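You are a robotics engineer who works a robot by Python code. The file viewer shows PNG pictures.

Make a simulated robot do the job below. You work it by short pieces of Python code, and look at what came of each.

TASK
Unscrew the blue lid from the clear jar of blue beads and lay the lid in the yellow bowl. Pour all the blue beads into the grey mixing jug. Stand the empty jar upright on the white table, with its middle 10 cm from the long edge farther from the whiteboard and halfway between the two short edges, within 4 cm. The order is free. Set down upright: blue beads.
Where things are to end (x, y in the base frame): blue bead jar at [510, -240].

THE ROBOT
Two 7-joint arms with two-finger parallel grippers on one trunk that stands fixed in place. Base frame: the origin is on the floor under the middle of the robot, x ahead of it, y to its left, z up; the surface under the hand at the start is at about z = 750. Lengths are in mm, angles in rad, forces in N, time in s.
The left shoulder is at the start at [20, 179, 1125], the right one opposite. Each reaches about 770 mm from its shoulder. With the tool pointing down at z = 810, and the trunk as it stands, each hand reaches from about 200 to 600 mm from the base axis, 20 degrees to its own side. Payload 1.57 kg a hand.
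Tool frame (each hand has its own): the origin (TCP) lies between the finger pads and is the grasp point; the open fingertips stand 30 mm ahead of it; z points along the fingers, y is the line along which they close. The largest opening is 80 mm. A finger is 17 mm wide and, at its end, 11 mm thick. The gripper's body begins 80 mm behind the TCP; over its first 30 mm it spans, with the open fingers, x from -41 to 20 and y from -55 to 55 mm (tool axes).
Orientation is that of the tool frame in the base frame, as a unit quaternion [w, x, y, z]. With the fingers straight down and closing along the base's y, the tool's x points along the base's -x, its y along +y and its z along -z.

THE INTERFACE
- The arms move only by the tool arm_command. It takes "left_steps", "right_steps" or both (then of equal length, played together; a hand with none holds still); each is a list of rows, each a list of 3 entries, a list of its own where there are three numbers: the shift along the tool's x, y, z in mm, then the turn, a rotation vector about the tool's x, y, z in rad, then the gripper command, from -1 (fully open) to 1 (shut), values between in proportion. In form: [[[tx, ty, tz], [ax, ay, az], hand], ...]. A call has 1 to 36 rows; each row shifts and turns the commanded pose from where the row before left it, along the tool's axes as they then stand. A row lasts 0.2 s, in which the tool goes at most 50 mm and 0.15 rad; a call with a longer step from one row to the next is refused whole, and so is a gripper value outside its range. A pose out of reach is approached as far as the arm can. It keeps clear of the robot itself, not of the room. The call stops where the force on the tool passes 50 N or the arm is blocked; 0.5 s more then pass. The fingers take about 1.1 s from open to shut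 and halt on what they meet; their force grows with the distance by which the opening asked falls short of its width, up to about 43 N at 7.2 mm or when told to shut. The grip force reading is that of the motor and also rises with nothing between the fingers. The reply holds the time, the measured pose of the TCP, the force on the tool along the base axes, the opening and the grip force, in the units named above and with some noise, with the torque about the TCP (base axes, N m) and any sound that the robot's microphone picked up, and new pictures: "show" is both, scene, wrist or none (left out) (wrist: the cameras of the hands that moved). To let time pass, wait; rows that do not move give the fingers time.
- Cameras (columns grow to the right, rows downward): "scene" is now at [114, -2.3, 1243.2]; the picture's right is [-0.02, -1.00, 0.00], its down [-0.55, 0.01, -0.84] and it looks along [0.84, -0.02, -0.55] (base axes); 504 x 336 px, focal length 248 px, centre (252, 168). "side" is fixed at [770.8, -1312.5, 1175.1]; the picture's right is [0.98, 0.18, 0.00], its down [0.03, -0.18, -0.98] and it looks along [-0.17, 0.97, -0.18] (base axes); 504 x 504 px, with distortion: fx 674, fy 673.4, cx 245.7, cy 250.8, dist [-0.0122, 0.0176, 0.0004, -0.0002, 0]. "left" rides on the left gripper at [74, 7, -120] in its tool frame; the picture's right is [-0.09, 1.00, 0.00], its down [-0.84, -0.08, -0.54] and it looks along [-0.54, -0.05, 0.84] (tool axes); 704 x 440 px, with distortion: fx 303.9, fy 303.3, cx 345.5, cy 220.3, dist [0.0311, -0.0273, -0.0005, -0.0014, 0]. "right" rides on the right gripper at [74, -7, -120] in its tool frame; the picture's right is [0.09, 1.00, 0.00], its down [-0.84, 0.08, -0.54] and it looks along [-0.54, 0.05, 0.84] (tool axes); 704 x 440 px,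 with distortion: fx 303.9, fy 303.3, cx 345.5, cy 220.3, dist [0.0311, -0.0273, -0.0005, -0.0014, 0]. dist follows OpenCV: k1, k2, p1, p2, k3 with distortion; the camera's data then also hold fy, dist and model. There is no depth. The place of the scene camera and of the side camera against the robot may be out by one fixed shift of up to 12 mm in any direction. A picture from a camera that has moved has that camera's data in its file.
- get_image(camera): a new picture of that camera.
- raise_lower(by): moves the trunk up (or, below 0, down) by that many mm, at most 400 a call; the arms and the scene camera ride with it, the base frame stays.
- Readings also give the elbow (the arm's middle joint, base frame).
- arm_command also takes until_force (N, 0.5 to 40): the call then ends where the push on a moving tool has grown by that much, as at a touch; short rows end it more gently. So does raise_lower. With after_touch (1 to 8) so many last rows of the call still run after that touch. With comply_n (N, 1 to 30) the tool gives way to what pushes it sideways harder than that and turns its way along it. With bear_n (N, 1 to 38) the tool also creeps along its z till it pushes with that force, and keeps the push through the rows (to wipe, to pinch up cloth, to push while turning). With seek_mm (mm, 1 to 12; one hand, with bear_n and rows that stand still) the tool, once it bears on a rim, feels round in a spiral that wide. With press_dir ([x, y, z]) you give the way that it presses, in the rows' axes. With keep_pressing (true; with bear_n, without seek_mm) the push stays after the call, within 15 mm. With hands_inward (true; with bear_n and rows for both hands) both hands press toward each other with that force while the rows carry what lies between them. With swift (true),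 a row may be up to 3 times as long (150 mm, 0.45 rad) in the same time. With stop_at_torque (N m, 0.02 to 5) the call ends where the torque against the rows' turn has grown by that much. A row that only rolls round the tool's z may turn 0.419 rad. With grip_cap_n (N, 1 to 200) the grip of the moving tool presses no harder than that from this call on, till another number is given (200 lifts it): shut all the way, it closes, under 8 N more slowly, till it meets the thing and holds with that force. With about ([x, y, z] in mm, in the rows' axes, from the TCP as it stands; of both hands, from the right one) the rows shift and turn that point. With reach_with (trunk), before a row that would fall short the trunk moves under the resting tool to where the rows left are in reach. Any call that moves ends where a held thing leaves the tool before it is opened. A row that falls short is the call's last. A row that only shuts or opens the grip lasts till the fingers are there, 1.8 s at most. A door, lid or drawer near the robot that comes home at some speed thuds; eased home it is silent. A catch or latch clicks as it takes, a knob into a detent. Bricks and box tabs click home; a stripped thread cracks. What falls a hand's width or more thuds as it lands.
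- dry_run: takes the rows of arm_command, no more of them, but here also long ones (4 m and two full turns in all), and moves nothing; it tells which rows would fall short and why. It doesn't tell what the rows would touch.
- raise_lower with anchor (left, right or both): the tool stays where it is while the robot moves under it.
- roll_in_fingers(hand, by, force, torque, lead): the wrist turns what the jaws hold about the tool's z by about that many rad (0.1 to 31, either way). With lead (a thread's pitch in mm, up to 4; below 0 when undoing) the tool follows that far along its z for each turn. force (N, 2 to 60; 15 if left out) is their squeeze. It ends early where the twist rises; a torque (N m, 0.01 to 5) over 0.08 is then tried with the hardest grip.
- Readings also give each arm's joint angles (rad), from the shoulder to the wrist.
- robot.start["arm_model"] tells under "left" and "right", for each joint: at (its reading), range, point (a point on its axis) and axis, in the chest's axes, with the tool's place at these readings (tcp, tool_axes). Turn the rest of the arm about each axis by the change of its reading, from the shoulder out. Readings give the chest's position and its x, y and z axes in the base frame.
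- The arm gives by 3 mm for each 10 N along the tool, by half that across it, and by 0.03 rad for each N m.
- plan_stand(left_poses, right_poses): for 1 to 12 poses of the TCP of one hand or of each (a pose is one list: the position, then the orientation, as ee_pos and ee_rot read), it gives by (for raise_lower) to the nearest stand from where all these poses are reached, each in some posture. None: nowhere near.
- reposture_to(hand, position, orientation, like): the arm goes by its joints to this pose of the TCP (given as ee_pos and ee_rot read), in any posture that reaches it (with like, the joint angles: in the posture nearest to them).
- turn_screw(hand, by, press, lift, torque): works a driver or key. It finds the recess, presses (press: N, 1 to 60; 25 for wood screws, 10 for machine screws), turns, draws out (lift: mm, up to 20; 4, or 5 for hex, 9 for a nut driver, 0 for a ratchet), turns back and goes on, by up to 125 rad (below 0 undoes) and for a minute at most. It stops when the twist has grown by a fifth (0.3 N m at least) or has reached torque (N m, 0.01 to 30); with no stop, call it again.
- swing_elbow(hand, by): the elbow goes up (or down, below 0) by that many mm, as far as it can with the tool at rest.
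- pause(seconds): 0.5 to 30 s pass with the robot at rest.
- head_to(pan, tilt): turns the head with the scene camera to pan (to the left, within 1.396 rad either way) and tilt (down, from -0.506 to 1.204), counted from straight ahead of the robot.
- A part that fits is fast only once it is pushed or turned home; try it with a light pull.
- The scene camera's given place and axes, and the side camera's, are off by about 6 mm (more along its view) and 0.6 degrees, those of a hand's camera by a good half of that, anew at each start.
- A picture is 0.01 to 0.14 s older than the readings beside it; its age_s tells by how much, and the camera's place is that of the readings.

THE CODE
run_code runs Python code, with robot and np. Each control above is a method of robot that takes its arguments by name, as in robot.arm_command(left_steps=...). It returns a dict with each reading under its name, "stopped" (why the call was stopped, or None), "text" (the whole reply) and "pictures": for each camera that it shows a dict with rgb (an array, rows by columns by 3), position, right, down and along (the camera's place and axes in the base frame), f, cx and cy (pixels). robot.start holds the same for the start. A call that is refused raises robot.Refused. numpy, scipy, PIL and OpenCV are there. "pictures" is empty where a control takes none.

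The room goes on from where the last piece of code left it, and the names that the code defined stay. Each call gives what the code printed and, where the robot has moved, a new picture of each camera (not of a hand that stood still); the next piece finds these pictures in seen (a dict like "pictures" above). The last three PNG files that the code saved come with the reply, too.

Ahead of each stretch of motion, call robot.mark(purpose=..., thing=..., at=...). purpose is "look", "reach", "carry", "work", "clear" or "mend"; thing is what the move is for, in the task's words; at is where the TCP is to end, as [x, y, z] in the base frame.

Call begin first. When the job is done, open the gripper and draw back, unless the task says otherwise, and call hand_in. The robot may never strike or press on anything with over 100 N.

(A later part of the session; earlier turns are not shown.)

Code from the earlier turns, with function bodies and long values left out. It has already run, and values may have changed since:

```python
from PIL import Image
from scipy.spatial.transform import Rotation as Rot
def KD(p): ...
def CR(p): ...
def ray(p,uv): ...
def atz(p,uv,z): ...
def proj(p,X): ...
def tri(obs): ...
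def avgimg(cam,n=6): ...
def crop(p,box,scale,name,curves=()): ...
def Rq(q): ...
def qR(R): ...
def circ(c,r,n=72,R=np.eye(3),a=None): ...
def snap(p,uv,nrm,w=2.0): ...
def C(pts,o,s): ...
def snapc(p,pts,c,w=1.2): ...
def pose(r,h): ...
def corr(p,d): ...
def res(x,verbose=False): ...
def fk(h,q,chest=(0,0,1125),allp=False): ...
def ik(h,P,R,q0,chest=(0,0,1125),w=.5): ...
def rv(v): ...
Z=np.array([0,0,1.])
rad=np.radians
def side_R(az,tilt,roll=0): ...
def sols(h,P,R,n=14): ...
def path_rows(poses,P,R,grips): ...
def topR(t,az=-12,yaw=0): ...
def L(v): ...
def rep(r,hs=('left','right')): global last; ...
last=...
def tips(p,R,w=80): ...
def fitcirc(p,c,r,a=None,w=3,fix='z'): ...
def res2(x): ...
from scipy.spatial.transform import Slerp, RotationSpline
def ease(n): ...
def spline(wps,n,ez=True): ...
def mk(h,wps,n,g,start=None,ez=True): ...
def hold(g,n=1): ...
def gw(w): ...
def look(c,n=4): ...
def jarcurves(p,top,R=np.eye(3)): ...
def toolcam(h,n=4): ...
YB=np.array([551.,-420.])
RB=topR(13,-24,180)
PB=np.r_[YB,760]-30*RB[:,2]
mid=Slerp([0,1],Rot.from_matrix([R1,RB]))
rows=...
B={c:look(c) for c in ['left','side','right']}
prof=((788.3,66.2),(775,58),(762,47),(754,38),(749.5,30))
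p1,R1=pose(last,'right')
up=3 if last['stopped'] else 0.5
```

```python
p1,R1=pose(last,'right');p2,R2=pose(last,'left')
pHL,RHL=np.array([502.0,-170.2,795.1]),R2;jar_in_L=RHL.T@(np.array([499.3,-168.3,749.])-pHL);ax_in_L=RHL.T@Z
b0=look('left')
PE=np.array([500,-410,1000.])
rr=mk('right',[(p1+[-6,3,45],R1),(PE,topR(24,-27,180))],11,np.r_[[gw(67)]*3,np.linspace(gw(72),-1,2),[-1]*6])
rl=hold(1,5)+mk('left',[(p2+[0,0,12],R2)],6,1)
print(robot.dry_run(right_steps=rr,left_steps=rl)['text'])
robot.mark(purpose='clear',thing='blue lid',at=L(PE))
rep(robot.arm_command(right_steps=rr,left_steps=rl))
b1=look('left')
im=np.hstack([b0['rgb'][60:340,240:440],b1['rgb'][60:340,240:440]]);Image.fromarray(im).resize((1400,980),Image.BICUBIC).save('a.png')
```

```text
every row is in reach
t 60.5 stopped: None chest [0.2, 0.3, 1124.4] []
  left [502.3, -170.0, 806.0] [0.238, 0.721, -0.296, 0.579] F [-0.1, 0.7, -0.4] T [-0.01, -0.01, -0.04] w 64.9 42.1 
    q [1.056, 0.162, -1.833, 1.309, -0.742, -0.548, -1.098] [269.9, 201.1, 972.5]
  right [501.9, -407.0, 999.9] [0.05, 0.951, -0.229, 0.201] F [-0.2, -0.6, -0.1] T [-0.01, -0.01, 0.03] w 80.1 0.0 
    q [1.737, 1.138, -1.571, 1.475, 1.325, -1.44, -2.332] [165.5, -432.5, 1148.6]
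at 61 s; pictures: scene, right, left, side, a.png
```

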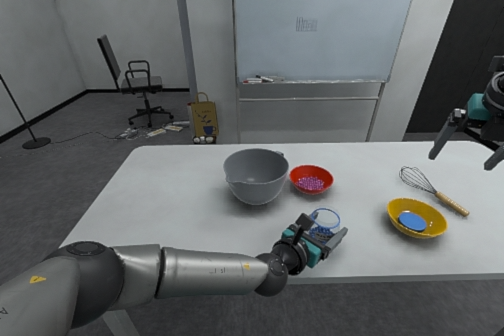

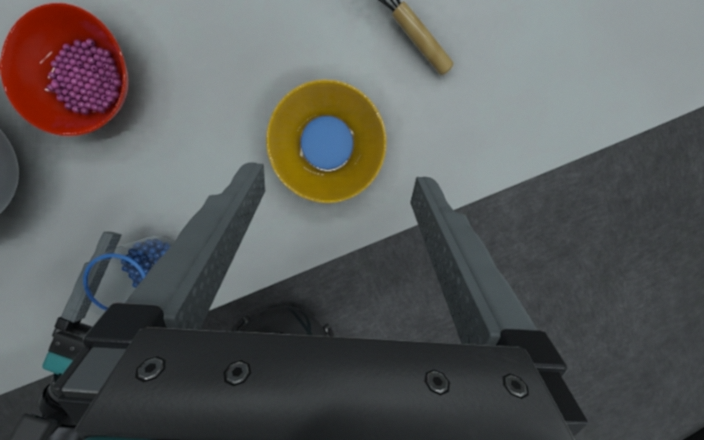

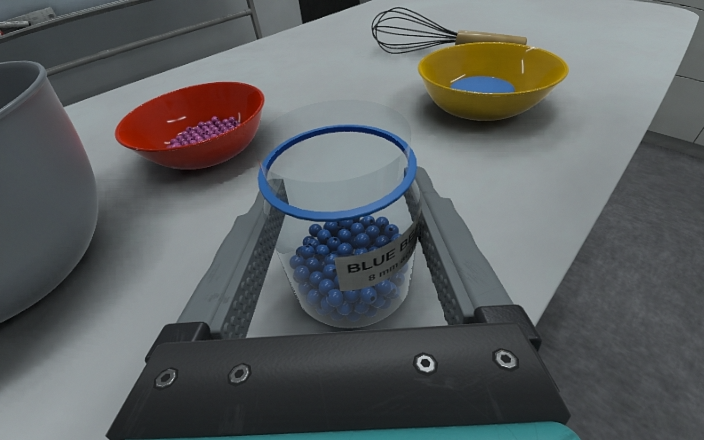

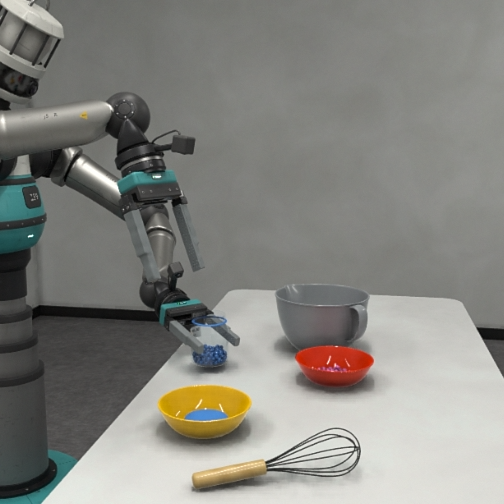

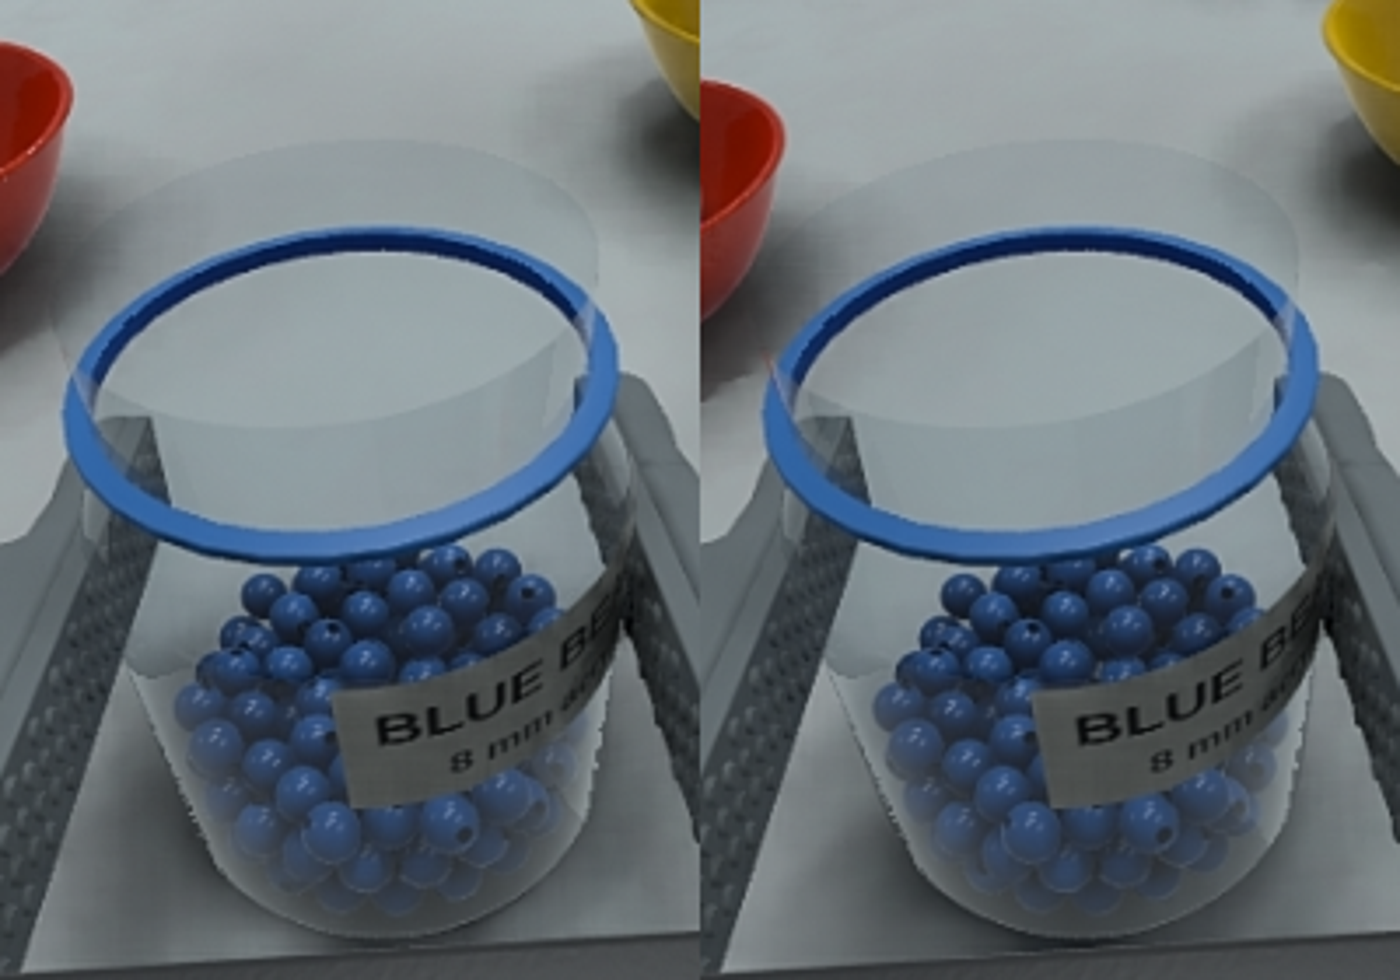

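```python
from scipy.spatial import cKDTree
JC=np.array([690.2,-18.5])
e1=np.cross(ax_in_L,[0,0,1]);e1/=np.linalg.norm(e1);RJ=np.c_[e1,np.cross(ax_in_L,e1),ax_in_L]
jarprof=[(0,29),(5,33.5),(15,33.5),(25,33.5),(35,33.5),(45,33.5),(55,33.5),(64,33.5),(75,31),(82,28.5),(90,28.5)]
jarpts=np.vstack([circ(jar_in_L+h*ax_in_L,r,36,RJ) for h,r in jarprof])
def box(x,y,z): return np.array(np.meshgrid(*[np.linspace(a,b,max(2,int((b-a)/7))) for a,b in (x,y,z)])).reshape(3,-1).T
parts={'jar':jarpts,'fing':np.vstack([box((-9,9),y,(0,30)) for y in((32,45),(-45,-32))]+[box((-9,9),y,(-80,0)) for y in((32,49),(-49,-32))]),'body':box((-41,20),(-55,55),(-115,-78)),'cam':box((66,104),(-22,26),(-142,-104)),'wrist':np.vstack([circ([0,0,-z],48,24) for z in range(115,260,12)])}
jug=np.vstack([circ(np.r_[JC,z],np.interp(z,[750,770,800,830,860],[48,68,83,89,92]),120) for z in np.linspace(750,860,23)]+[circ([622,50,860],12,12)])
tree=cKDTree(jug)
def clear(P,R): return {k:round(float(tree.query(P+v@R.T)[0].min())) for k,v in parts.items()}
def lipof(P,R):
    a=R@ax_in_L;dn=-Z+a*a[2];dn/=np.linalg.norm(dn);v=a*[1,1,0];v/=np.linalg.norm(v)
    return P+R@jar_in_L+90*a+27*dn,v,np.degrees(np.arccos(a[2]))
def pourpose(roll):
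    R=side_R(-24,np.interp(roll,[40,90,125,170],[16,17,16,12]),-roll)
    lip,v,ang=lipof(np.zeros(3),R)
    P=np.r_[JC,0]-v*np.interp(roll,[40,70,120,170],[38,22,18,12])-lip;P[2]=np.interp(roll,[40,60,75,90,120,170],[930,922,914,907,903,905])
    return P,R
q=np.array(last['left_joint angles'])
for roll in (40,60,70,80,90,100,110,120,135,150,165,180):
    P,R=pourpose(roll);lip,v,ang=lipof(P,R);q[2]=-1.85;q,e=ik('left',P,R,q);print(roll,P.round(),lip.round(),round(ang),clear(P,R),q.round(2),round(e,1))
p2,R2=pose(last,'left')
wps=[(np.array([525,-160,880.]),side_R(-41,13.5)),(np.array([590,-130,932.]),side_R(-32,15,-12)),pourpose(40),pourpose(62)]
carry=mk('left',wps,20,1)
print([min(clear(*p).values()) for p in spline([(p2,R2)]+wps,20)])
print(robot.dry_run(left_steps=carry+path_rows([pourpose(r) for r in range(70,181,10)],*pourpose(62),[1]*12))['text'])
```

```text
40 [658. -98. 930.] [675. -53. 948.] 39 {'jar': 17, 'fing': 41, 'body': 35, 'cam': 134, 'wrist': 74} [ 1.29  0.11 -1.6   1.05  0.02 -0.54 -0.97] 0.0
60 [667. -93. 922.] [681. -44. 923.] 58 {'jar': 14, 'fing': 27, 'body': 32, 'cam': 105, 'wrist': 64} [ 1.26  0.09 -1.55  0.98  0.02 -0.48 -0.69] 0.0
70 [672. -89. 917.] [684. -40. 910.] 67 {'jar': 13, 'fing': 22, 'body': 27, 'cam': 88, 'wrist': 56} [ 1.27  0.09 -1.59  0.94  0.02 -0.45 -0.47] 0.0
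80 [675. -87. 912.] [685. -39. 897.] 77 {'jar': 14, 'fing': 17, 'body': 23, 'cam': 72, 'wrist': 51} [ 1.28  0.08 -1.61  0.9   0.01 -0.42 -0.27] 0.0
90 [679. -84. 907.] [686. -38. 884.] 86 {'jar': 14, 'fing': 12, 'body': 17, 'cam': 56, 'wrist': 45} [ 1.28  0.06 -1.62  0.86  0.   -0.39 -0.08] 0.0
100 [683. -79. 906.] [687. -38. 876.] 96 {'jar': 17, 'fing': 9, 'body': 14, 'cam': 38, 'wrist': 41} [ 1.27  0.06 -1.62  0.83 -0.01 -0.37  0.11] 0.0
110 [688. -73. 904.] [688. -37. 869.] 105 {'jar': 21, 'fing': 8, 'body': 11, 'cam': 20, 'wrist': 38} [ 1.26  0.06 -1.61  0.81 -0.04 -0.34  0.3 ] 0.0
120 [691. -66. 903.] [690. -36. 862.] 114 {'jar': 26, 'fing': 9, 'body': 10, 'cam': 5, 'wrist': 34} [ 1.26  0.07 -1.6   0.78 -0.06 -0.32  0.48] 0.0
135 [696. -54. 904.] [692. -35. 857.] 128 {'jar': 38, 'fing': 16, 'body': 13, 'cam': 2, 'wrist': 32} [ 1.22  0.09 -1.52  0.78 -0.11 -0.28  0.7 ] 0.0
150 [699. -41. 904.] [694. -32. 855.] 140 {'jar': 50, 'fing': 29, 'body': 20, 'cam': 2, 'wrist': 29} [ 1.19  0.12 -1.44  0.79 -0.18 -0.26  0.95] 0.0
165 [699. -29. 905.] [697. -29. 855.] 151 {'jar': 54, 'fing': 37, 'body': 29, 'cam': 3, 'wrist': 30} [ 1.15  0.15 -1.37  0.82 -0.25 -0.24  1.21] 0.0
180 [698. -23. 905.] [701. -23. 855.] 155 {'jar': 50, 'fing': 45, 'body': 42, 'cam': 8, 'wrist': 31} [ 1.14  0.17 -1.35  0.84 -0.27 -0.24  1.48] 0.0
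[104, 102, 99, 93, 87, 79, 68, 58, 51, 39, 27, 20, 17, 17, 17, 15, 14, 13, 13, 13]
every row is in reach
at 64 s; pictures: scene, side
```

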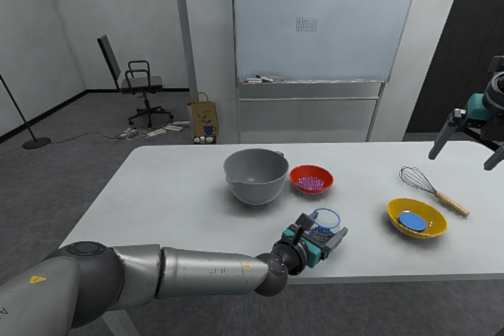

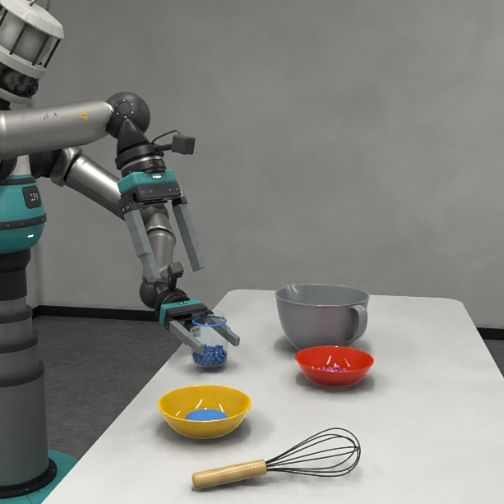

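```python
def pourpose(roll):
    az=np.interp(roll,[40,90,130],[-24,-20,-17])
    R=side_R(az,np.interp(roll,[40,90,130,170],[16,18,18,14]),-roll)
    lip,v,ang=lipof(np.zeros(3),R);w=np.array([np.cos(rad(az)),np.sin(rad(az)),0])
    P=np.r_[JC,0]-v*np.interp(roll,[40,70,120,170],[36,22,18,14])-lip-w*np.interp(roll,[70,100,130,170],[0,6,17,22]);P[2]=np.interp(roll,[40,60,75,90,120,170],[933,925,917,911,909,915])
    return P,R
q=np.array(last['left_joint angles'])
for roll in (40,60,70,80,90,100,110,120,128,135,143,150,165,180):
    P,R=pourpose(roll);lip,v,ang=lipof(P,R);q[2]=-1.85;q,e=ik('left',P,R,q);print(roll,P.round(),lip.round(),round(ang),clear(P,R),q.round(2),round(e,1))
wps=[(np.array([525,-160,880.]),side_R(-41,13.5)),(np.array([590,-130,935.]),side_R(-32,15,-12)),pourpose(40),pourpose(62)]
carry=mk('left',wps,20,1)
print([min(clear(*p).values()) for p in spline([(p2,R2)]+wps,20)])
print(robot.dry_run(left_steps=carry+path_rows([pourpose(r) for r in range(70,181,10)],*pourpose(62),[1]*12))['text'])
```

```text
40 [659. -96. 933.] [676. -51. 951.] 39 {'jar': 20, 'fing': 44, 'body': 37, 'cam': 137, 'wrist': 76} [ 1.3   0.12 -1.61  1.06  0.03 -0.54 -0.97] 0.0
60 [669. -93. 925.] [682. -44. 926.] 58 {'jar': 16, 'fing': 29, 'body': 35, 'cam': 109, 'wrist': 67} [ 1.27  0.08 -1.56  0.97  0.04 -0.52 -0.68] 0.0
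70 [675. -89. 920.] [685. -40. 913.] 67 {'jar': 16, 'fing': 23, 'body': 31, 'cam': 92, 'wrist': 60} [ 1.29  0.06 -1.61  0.92  0.05 -0.5  -0.46] 0.0
80 [677. -87. 915.] [684. -39. 900.] 77 {'jar': 17, 'fing': 18, 'body': 28, 'cam': 77, 'wrist': 56} [ 1.3   0.05 -1.64  0.89  0.05 -0.5  -0.26] 0.0
90 [680. -83. 911.] [684. -37. 889.] 86 {'jar': 17, 'fing': 14, 'body': 23, 'cam': 62, 'wrist': 52} [ 1.3   0.04 -1.66  0.87  0.06 -0.49 -0.06] 0.0
100 [683. -78. 910.] [683. -36. 881.] 95 {'jar': 22, 'fing': 12, 'body': 20, 'cam': 45, 'wrist': 50} [ 1.31  0.04 -1.67  0.86  0.06 -0.49  0.12] 0.0
110 [684. -70. 910.] [681. -34. 874.] 104 {'jar': 27, 'fing': 13, 'body': 19, 'cam': 29, 'wrist': 50} [ 1.31  0.06 -1.67  0.87  0.06 -0.5   0.31] 0.0
120 [684. -62. 909.] [679. -32. 869.] 113 {'jar': 32, 'fing': 16, 'body': 20, 'cam': 21, 'wrist': 49} [ 1.31  0.08 -1.67  0.89  0.05 -0.52  0.49] 0.0
128 [684. -55. 910.] [678. -31. 866.] 120 {'jar': 39, 'fing': 20, 'body': 23, 'cam': 23, 'wrist': 51} [ 1.32  0.1  -1.69  0.92  0.05 -0.53  0.66] 0.0
135 [685. -49. 911.] [677. -30. 865.] 126 {'jar': 46, 'fing': 26, 'body': 26, 'cam': 24, 'wrist': 51} [ 1.32  0.12 -1.7   0.94  0.03 -0.53  0.81] 0.0
143 [685. -42. 912.] [678. -28. 864.] 133 {'jar': 52, 'fing': 33, 'body': 30, 'cam': 25, 'wrist': 50} [ 1.32  0.14 -1.7   0.96 -0.01 -0.53  0.97] 0.0
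150 [684. -36. 913.] [678. -27. 864.] 139 {'jar': 50, 'fing': 37, 'body': 33, 'cam': 26, 'wrist': 51} [ 1.32  0.17 -1.7   0.99 -0.04 -0.54  1.13] 0.0
165 [682. -23. 914.] [680. -23. 864.] 149 {'jar': 47, 'fing': 48, 'body': 44, 'cam': 30, 'wrist': 53} [ 1.27  0.22 -1.63  1.04 -0.11 -0.54  1.37] 0.0
180 [681. -16. 915.] [683. -16. 865.] 153 {'jar': 41, 'fing': 58, 'body': 54, 'cam': 37, 'wrist': 55} [ 1.26  0.24 -1.6   1.07 -0.14 -0.54  1.62] 0.0
[104, 102, 99, 93, 87, 79, 68, 59, 53, 41, 29, 22, 20, 20, 19, 19, 17, 16, 16, 16]
every row is in reach
at 66 s; pictures: scene, side
```

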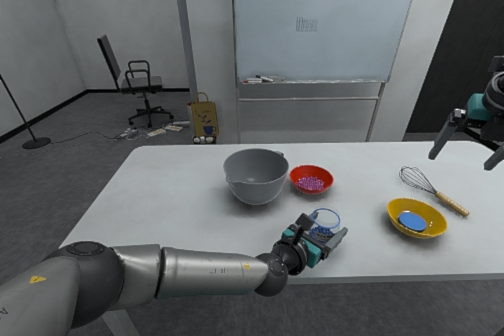

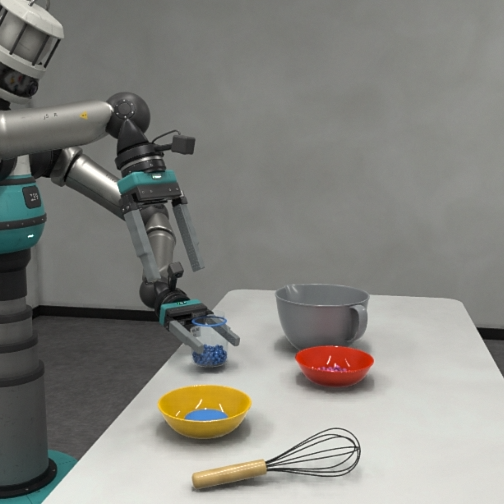

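```python
robot.mark(purpose='carry',thing='clear jar of blue beads',at=L(pourpose(62)[0]))
rep(robot.arm_command(left_steps=carry),['left']);print(pourpose(62)[0],qR(pourpose(62)[1]))
B={c:look(c,2) for c in ['left','side','scene']};p2,R2=pose(last,'left')
mouth=circ(p2+R2@(jar_in_L+90*ax_in_L),28,R=R2@RJ)
crop(B['side'],(200,190,400,370),5,'a.png',[proj(B['side'],circ(np.r_[JC,859],91)),proj(B['side'],mouth)])
crop(B['left'],(0,0,704,440),2,'b.png',[proj(B['left'],circ(np.r_[JC,859],91,200)),proj(B['left'],mouth)])
```

```text
t 70.7 stopped: None chest [0.4, 0.3, 1124.4] []
  left [669.3, -92.7, 924.0] [0.398, 0.755, 0.272, 0.444] F [-0.2, 0.1, -0.4] T [0.03, 0.04, 0.01] w 64.9 41.9 
    q [1.19, 0.072, -1.389, 0.969, 0.035, -0.524, -0.829] [294.1, 175.7, 1024.9]
[670.312 -92.574 923.933] [0.39950342588682936, 0.75536633497182, 0.2731406093292731, 0.4418290622301348]
at 72 s; pictures: scene, left, side, a.png, b.png
```

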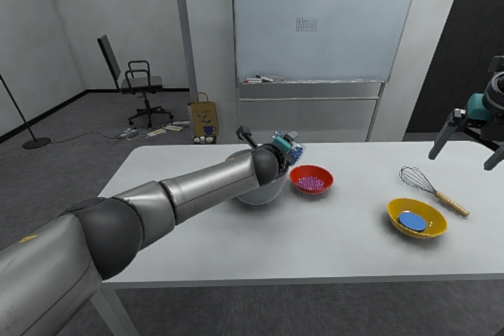

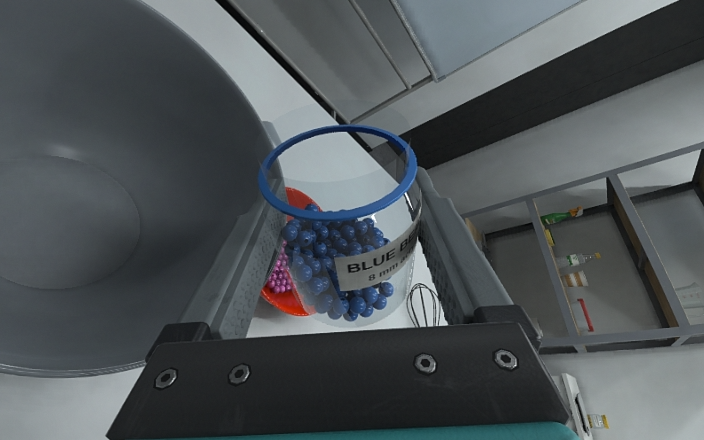

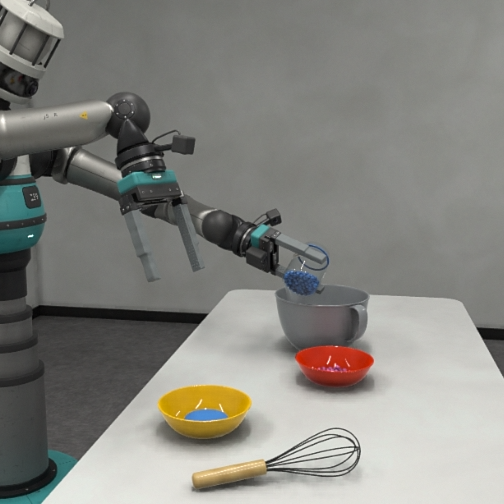

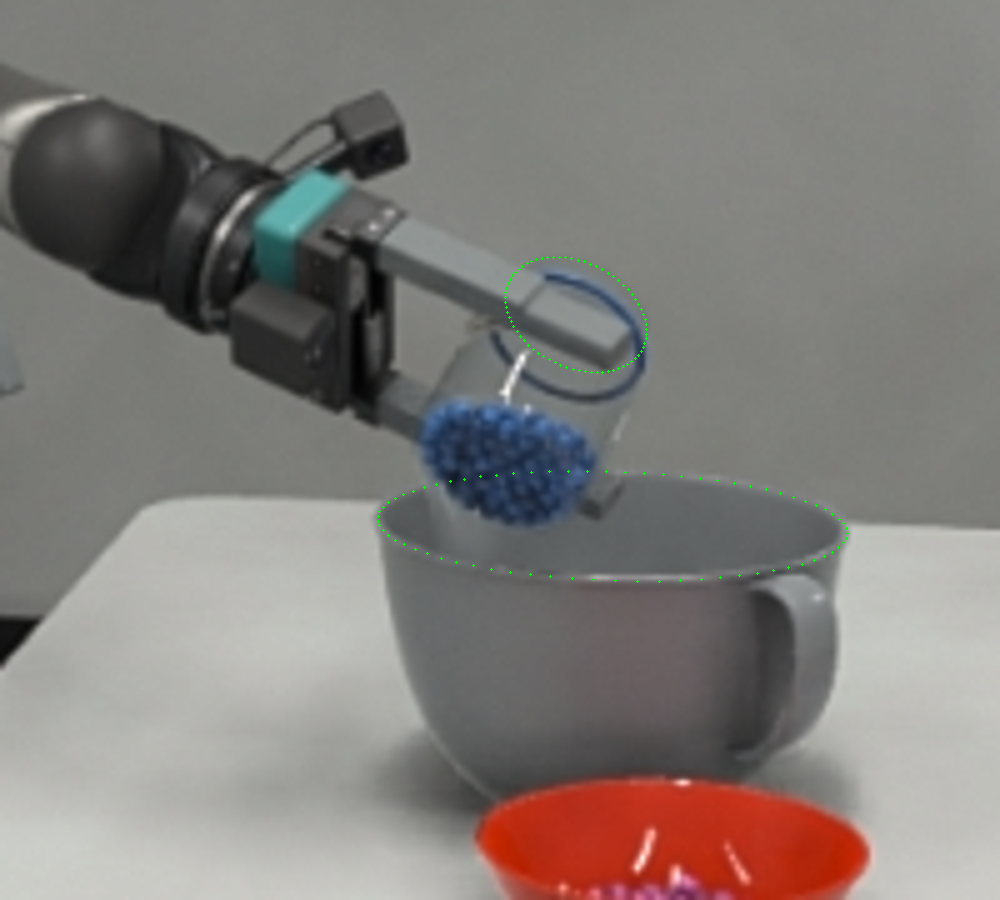

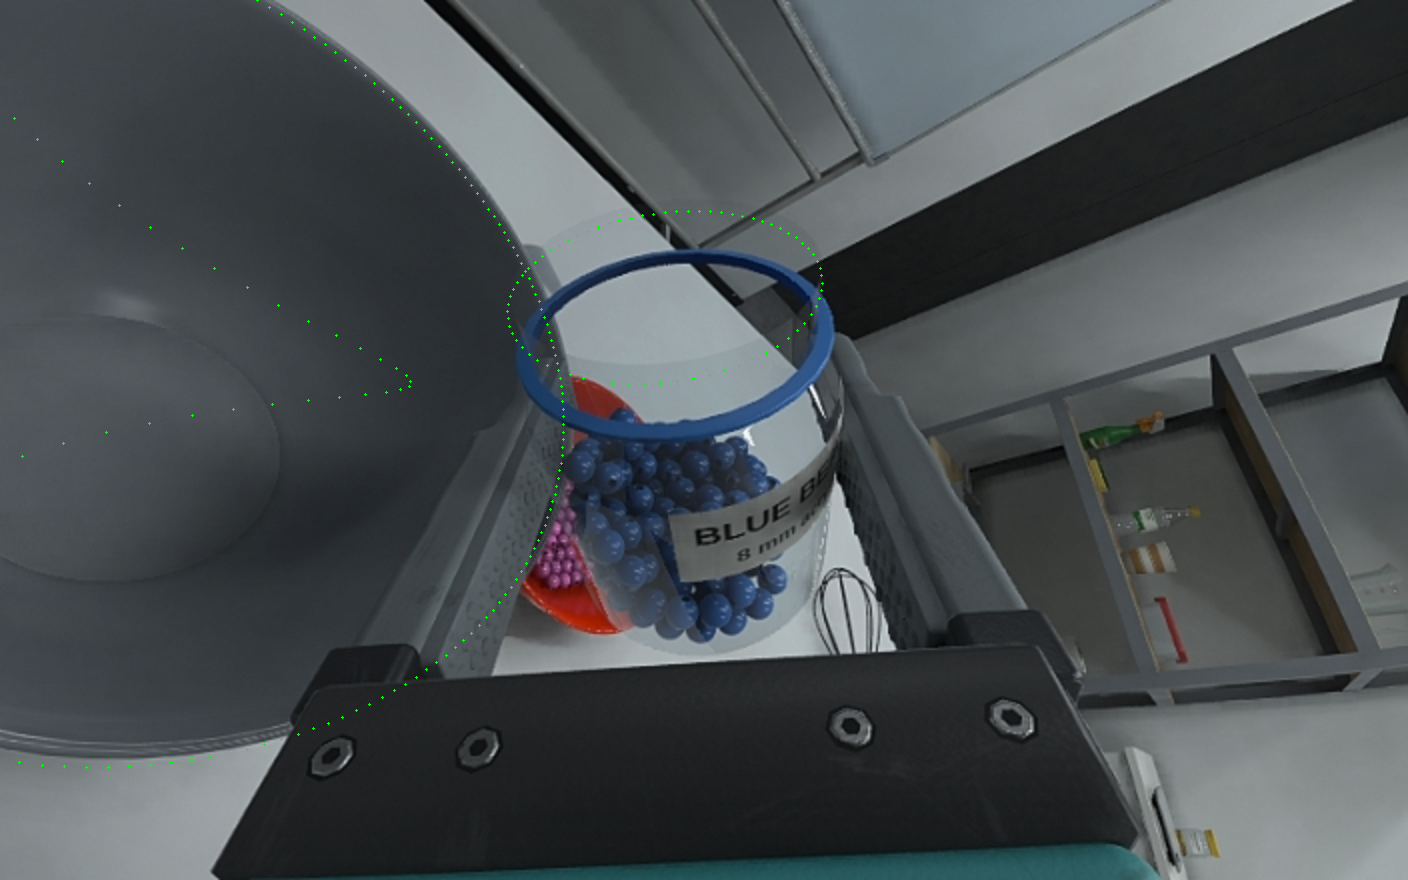

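```python
rolls=np.r_[64,67,70,73,np.linspace(75,106,22)]
robot.mark(purpose='work',thing='blue beads',at=L(pourpose(106)[0]))
rep(robot.arm_command(left_steps=path_rows([pourpose(r) for r in rolls],*pourpose(62),[1]*len(rolls))),['left']);print(pourpose(106)[0]);print(last['text'][-300:])
B={c:look(c,1) for c in ['side']}
crop(B['side'],(200,190,420,410),5,'a.png')
```

```text
t 77.3 stopped: None chest [0.9, -0.5, 1124.7] []
  left [682.2, -73.4, 909.8] [0.52, 0.588, 0.557, 0.271] F [-0.3, 0.4, -1.0] T [-0.02, -0.01, 0.0] w 64.9 41.8 
    q [1.052, -0.002, -1.058, 0.866, -0.003, -0.503, -0.367] [279.0, 152.7, 993.2]
[683.584 -73.393 909.933]
-2.332]
right_elbow: [165.9, -433.2, 1152.0]
left joints allow a turn about the tool's z of: [4.189, -1.745]
trunk travel left (down, up): [-178.0, 392.0]
chest position: [0.9, -0.5, 1124.7]
chest axes: [[1.0, 0.0, -0.0001], [0.0, 1.0, 0.0001], [0.0001, -0.0001, 1.0]]
head pan, tilt: [-0.021, 0.576]
at 77 s; pictures: scene, left, side, a.png
```

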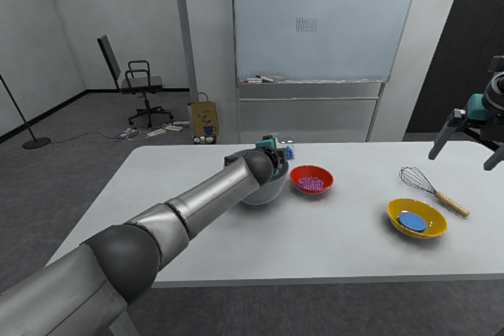

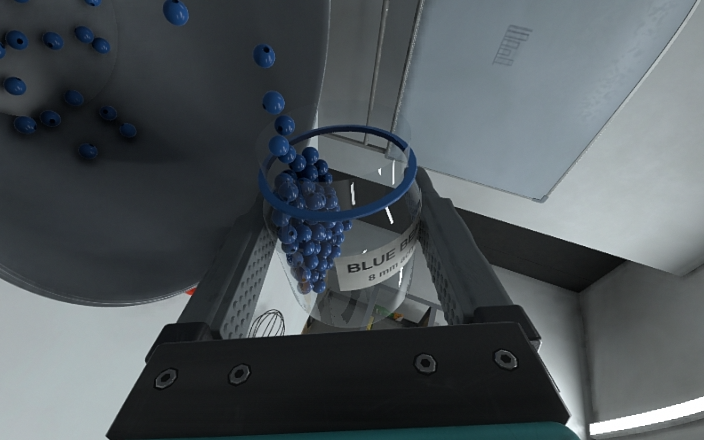

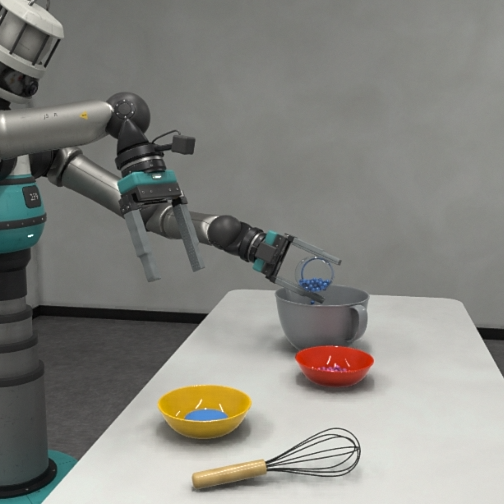

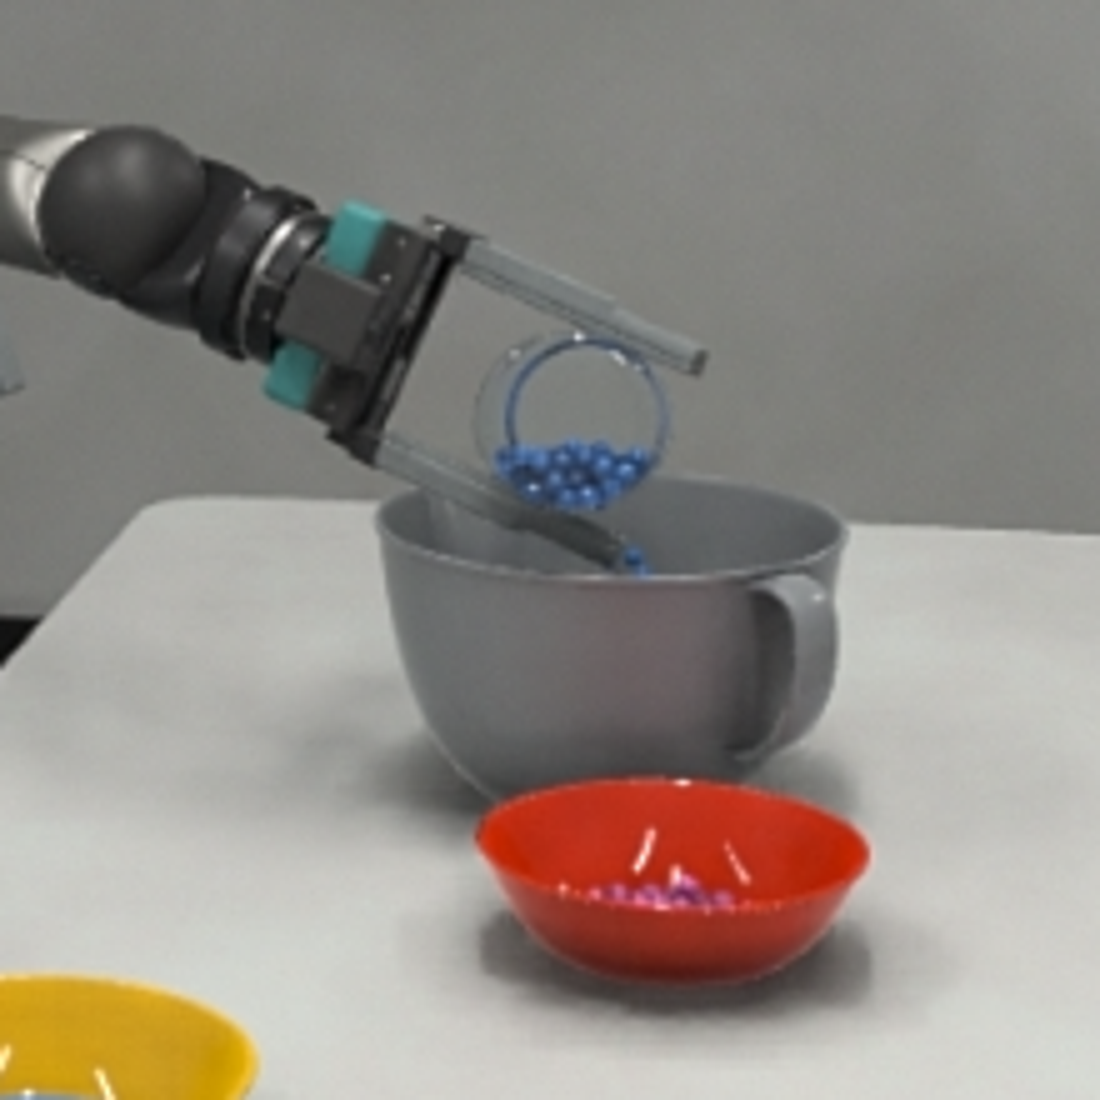

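```python
rolls=np.r_[np.linspace(107.3,132,18),134.5,137.5,141,144.5,148,151,153.5,155]
robot.mark(purpose='work',thing='blue beads',at=L(pourpose(155)[0]))
rep(robot.arm_command(left_steps=path_rows([pourpose(r) for r in rolls],*pourpose(106),[1]*len(rolls))+hold(1,2)),['left']);print(pourpose(155)[0])
B={c:look(c,1) for c in ['side','left']}
crop(B['side'],(200,190,420,410),5,'a.png');crop(B['left'],(220,60,460,340),4,'b.png')
```

```text
t 83.2 stopped: None chest [0.8, -0.4, 1124.7] []
  left [682.4, -30.5, 914.6] [0.604, 0.285, 0.743, 0.041] F [0.1, 0.0, 0.0] T [-0.03, 0.0, 0.01] w 64.9 41.8 
    q [0.848, -0.014, -0.639, 1.014, -0.051, -0.501, 0.094] [252.5, 158.4, 948.1]
[683.858 -31.299 913.2  ]
at 83 s; pictures: scene, left, side, a.png, b.png
```

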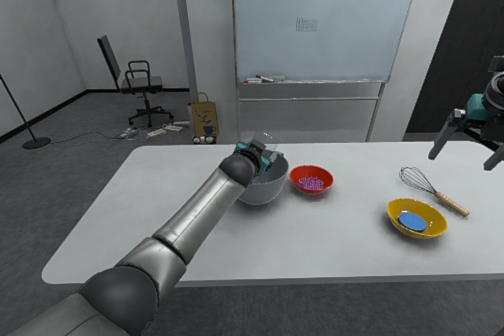

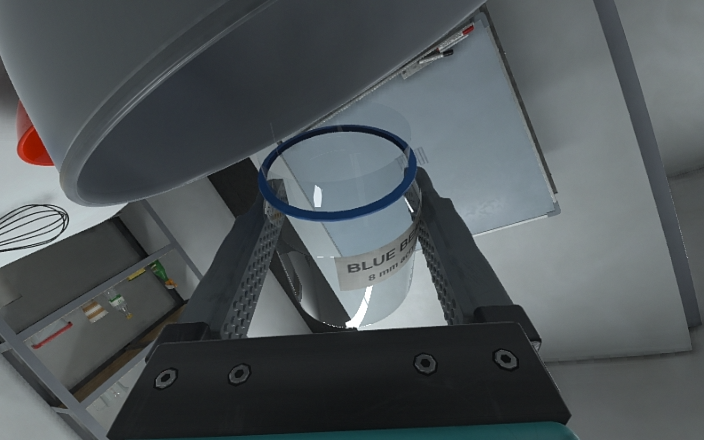

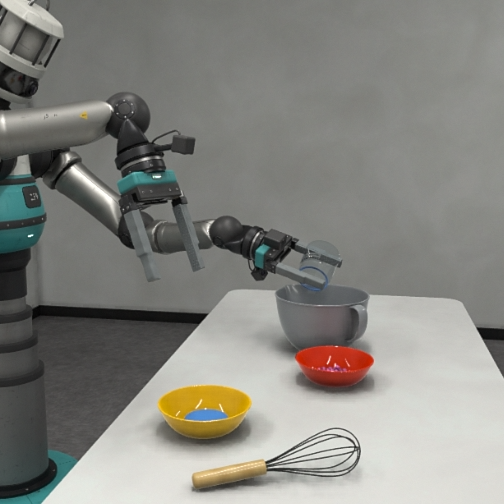

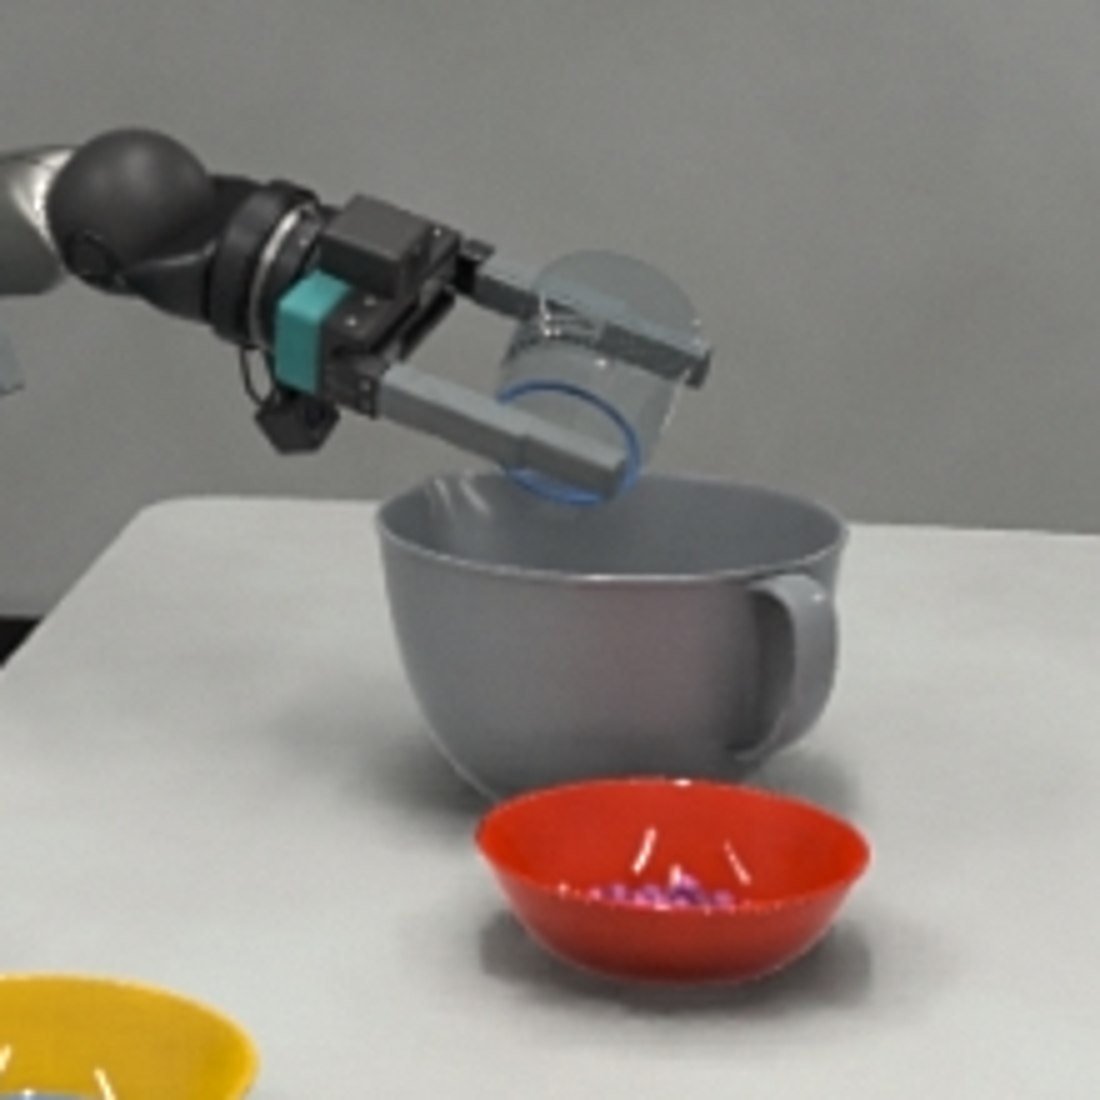

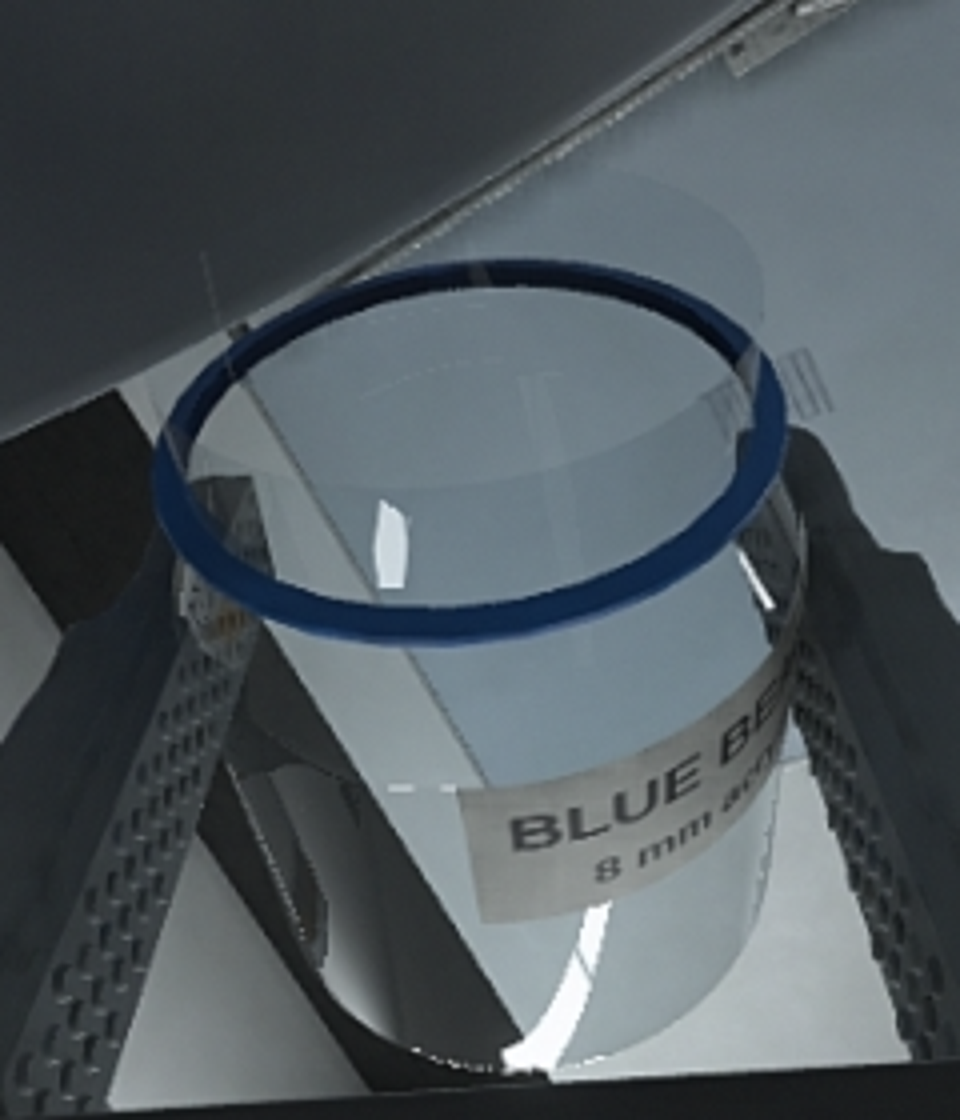

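```python
RT=Rot.from_euler('z',rad(3)).as_matrix()@RHL
PT=np.array([511,-241,749.])-RT@jar_in_L
w1=[(np.array([672,-45,935.]),side_R(-19,15,-120)),(np.array([640,-85,945.]),side_R(-25,14,-55))]
w2=[(np.array([570,-175,900.]),side_R(-35,13,-12)),(PT+[4,5,35],RT),(PT+[0,0,7],RT)]
p2,R2=pose(last,'left')
print([min(clear(*p).values()) for p in spline([(p2,R2)]+w1+w2,30)])
ps=spline([pourpose(155)]+w1+w2,400,False)
dl=np.array([max(np.linalg.norm(a[0]-b[0])/24,Rot.from_matrix(a[1].T@b[1]).magnitude()/.135) for a,b in zip([pourpose(155)]+ps[:-1],ps)]);cs=np.cumsum(dl)
n=int(np.ceil(cs[-1]))+4;sp=np.ones(n);sp[:3]=[.25,.5,.8];sp[-4:]=[.75,.55,.35,.15];tt=np.cumsum(sp)/sp.sum()*cs[-1]
sel=[ps[min(np.searchsorted(cs,t-1e-9),399)] for t in tt];rows=path_rows(sel,*pourpose(155),[1]*n)
k=int(np.argmin([np.linalg.norm(p[0]-w1[1][0]) for p in sel]))+1
print(n,k,max(np.linalg.norm(r[1]) for r in rows));d=robot.dry_run(left_steps=rows+path_rows([(PT,RT)],PT+[0,0,7],RT,[1]))['text'];print(d)
if d.startswith('every'):
    robot.mark(purpose='carry',thing='empty jar',at=L(PT))
    r=robot.arm_command(left_steps=rows[:k],show='wrist');rep(r,['left']);mid=r['pictures']['left']
    if r['stopped'] is None: rep(robot.arm_command(left_steps=rows[k:]),['left'])
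    crop(mid,(0,0,704,440),2,'a.png')
    p2,R2=pose(last,'left');print(PT,p2+R2@jar_in_L,R2@ax_in_L)
    b=look('side',2);crop(b,(130,280,290,420),7,'b.png')
```

```text
[29, 30, 30, 31, 32, 34, 36, 41, 42, 43, 43, 43, 43, 40, 37, 35, 33, 35, 35, 46, 61, 77, 97, 114, 128, 137, 141, 144, 145, 146]
29 15 0.1391981866396284
every row is in reach
t 87.0 stopped: None chest [-0.2, -0.0, 1124.6] []
  left [638.8, -84.9, 945.1] [0.393, 0.763, 0.193, 0.475] F [0.3, 0.1, -0.6] T [0.03, -0.01, 0.03] w 64.9 41.7 
    q [1.218, 0.225, -1.464, 1.257, -0.023, -0.599, -0.846] [290.8, 215.6, 1027.8]
t 90.2 stopped: None chest [-0.2, -0.0, 1125.0] []
  left [512.9, -243.3, 804.8] [0.222, 0.73, -0.278, 0.583] F [0.6, -0.1, -0.5] T [-0.02, 0.0, 0.02] w 64.9 41.8 
    q [1.047, -0.141, -1.868, 0.96, -0.663, -0.55, -1.065] [263.3, 112.7, 975.2]
[ 513.796 -242.756  795.1  ] [ 509.983 -241.373  758.714] [ 0.003 -0.004  1.   ]
at 90 s; pictures: scene, left, side, a.png, b.png
```

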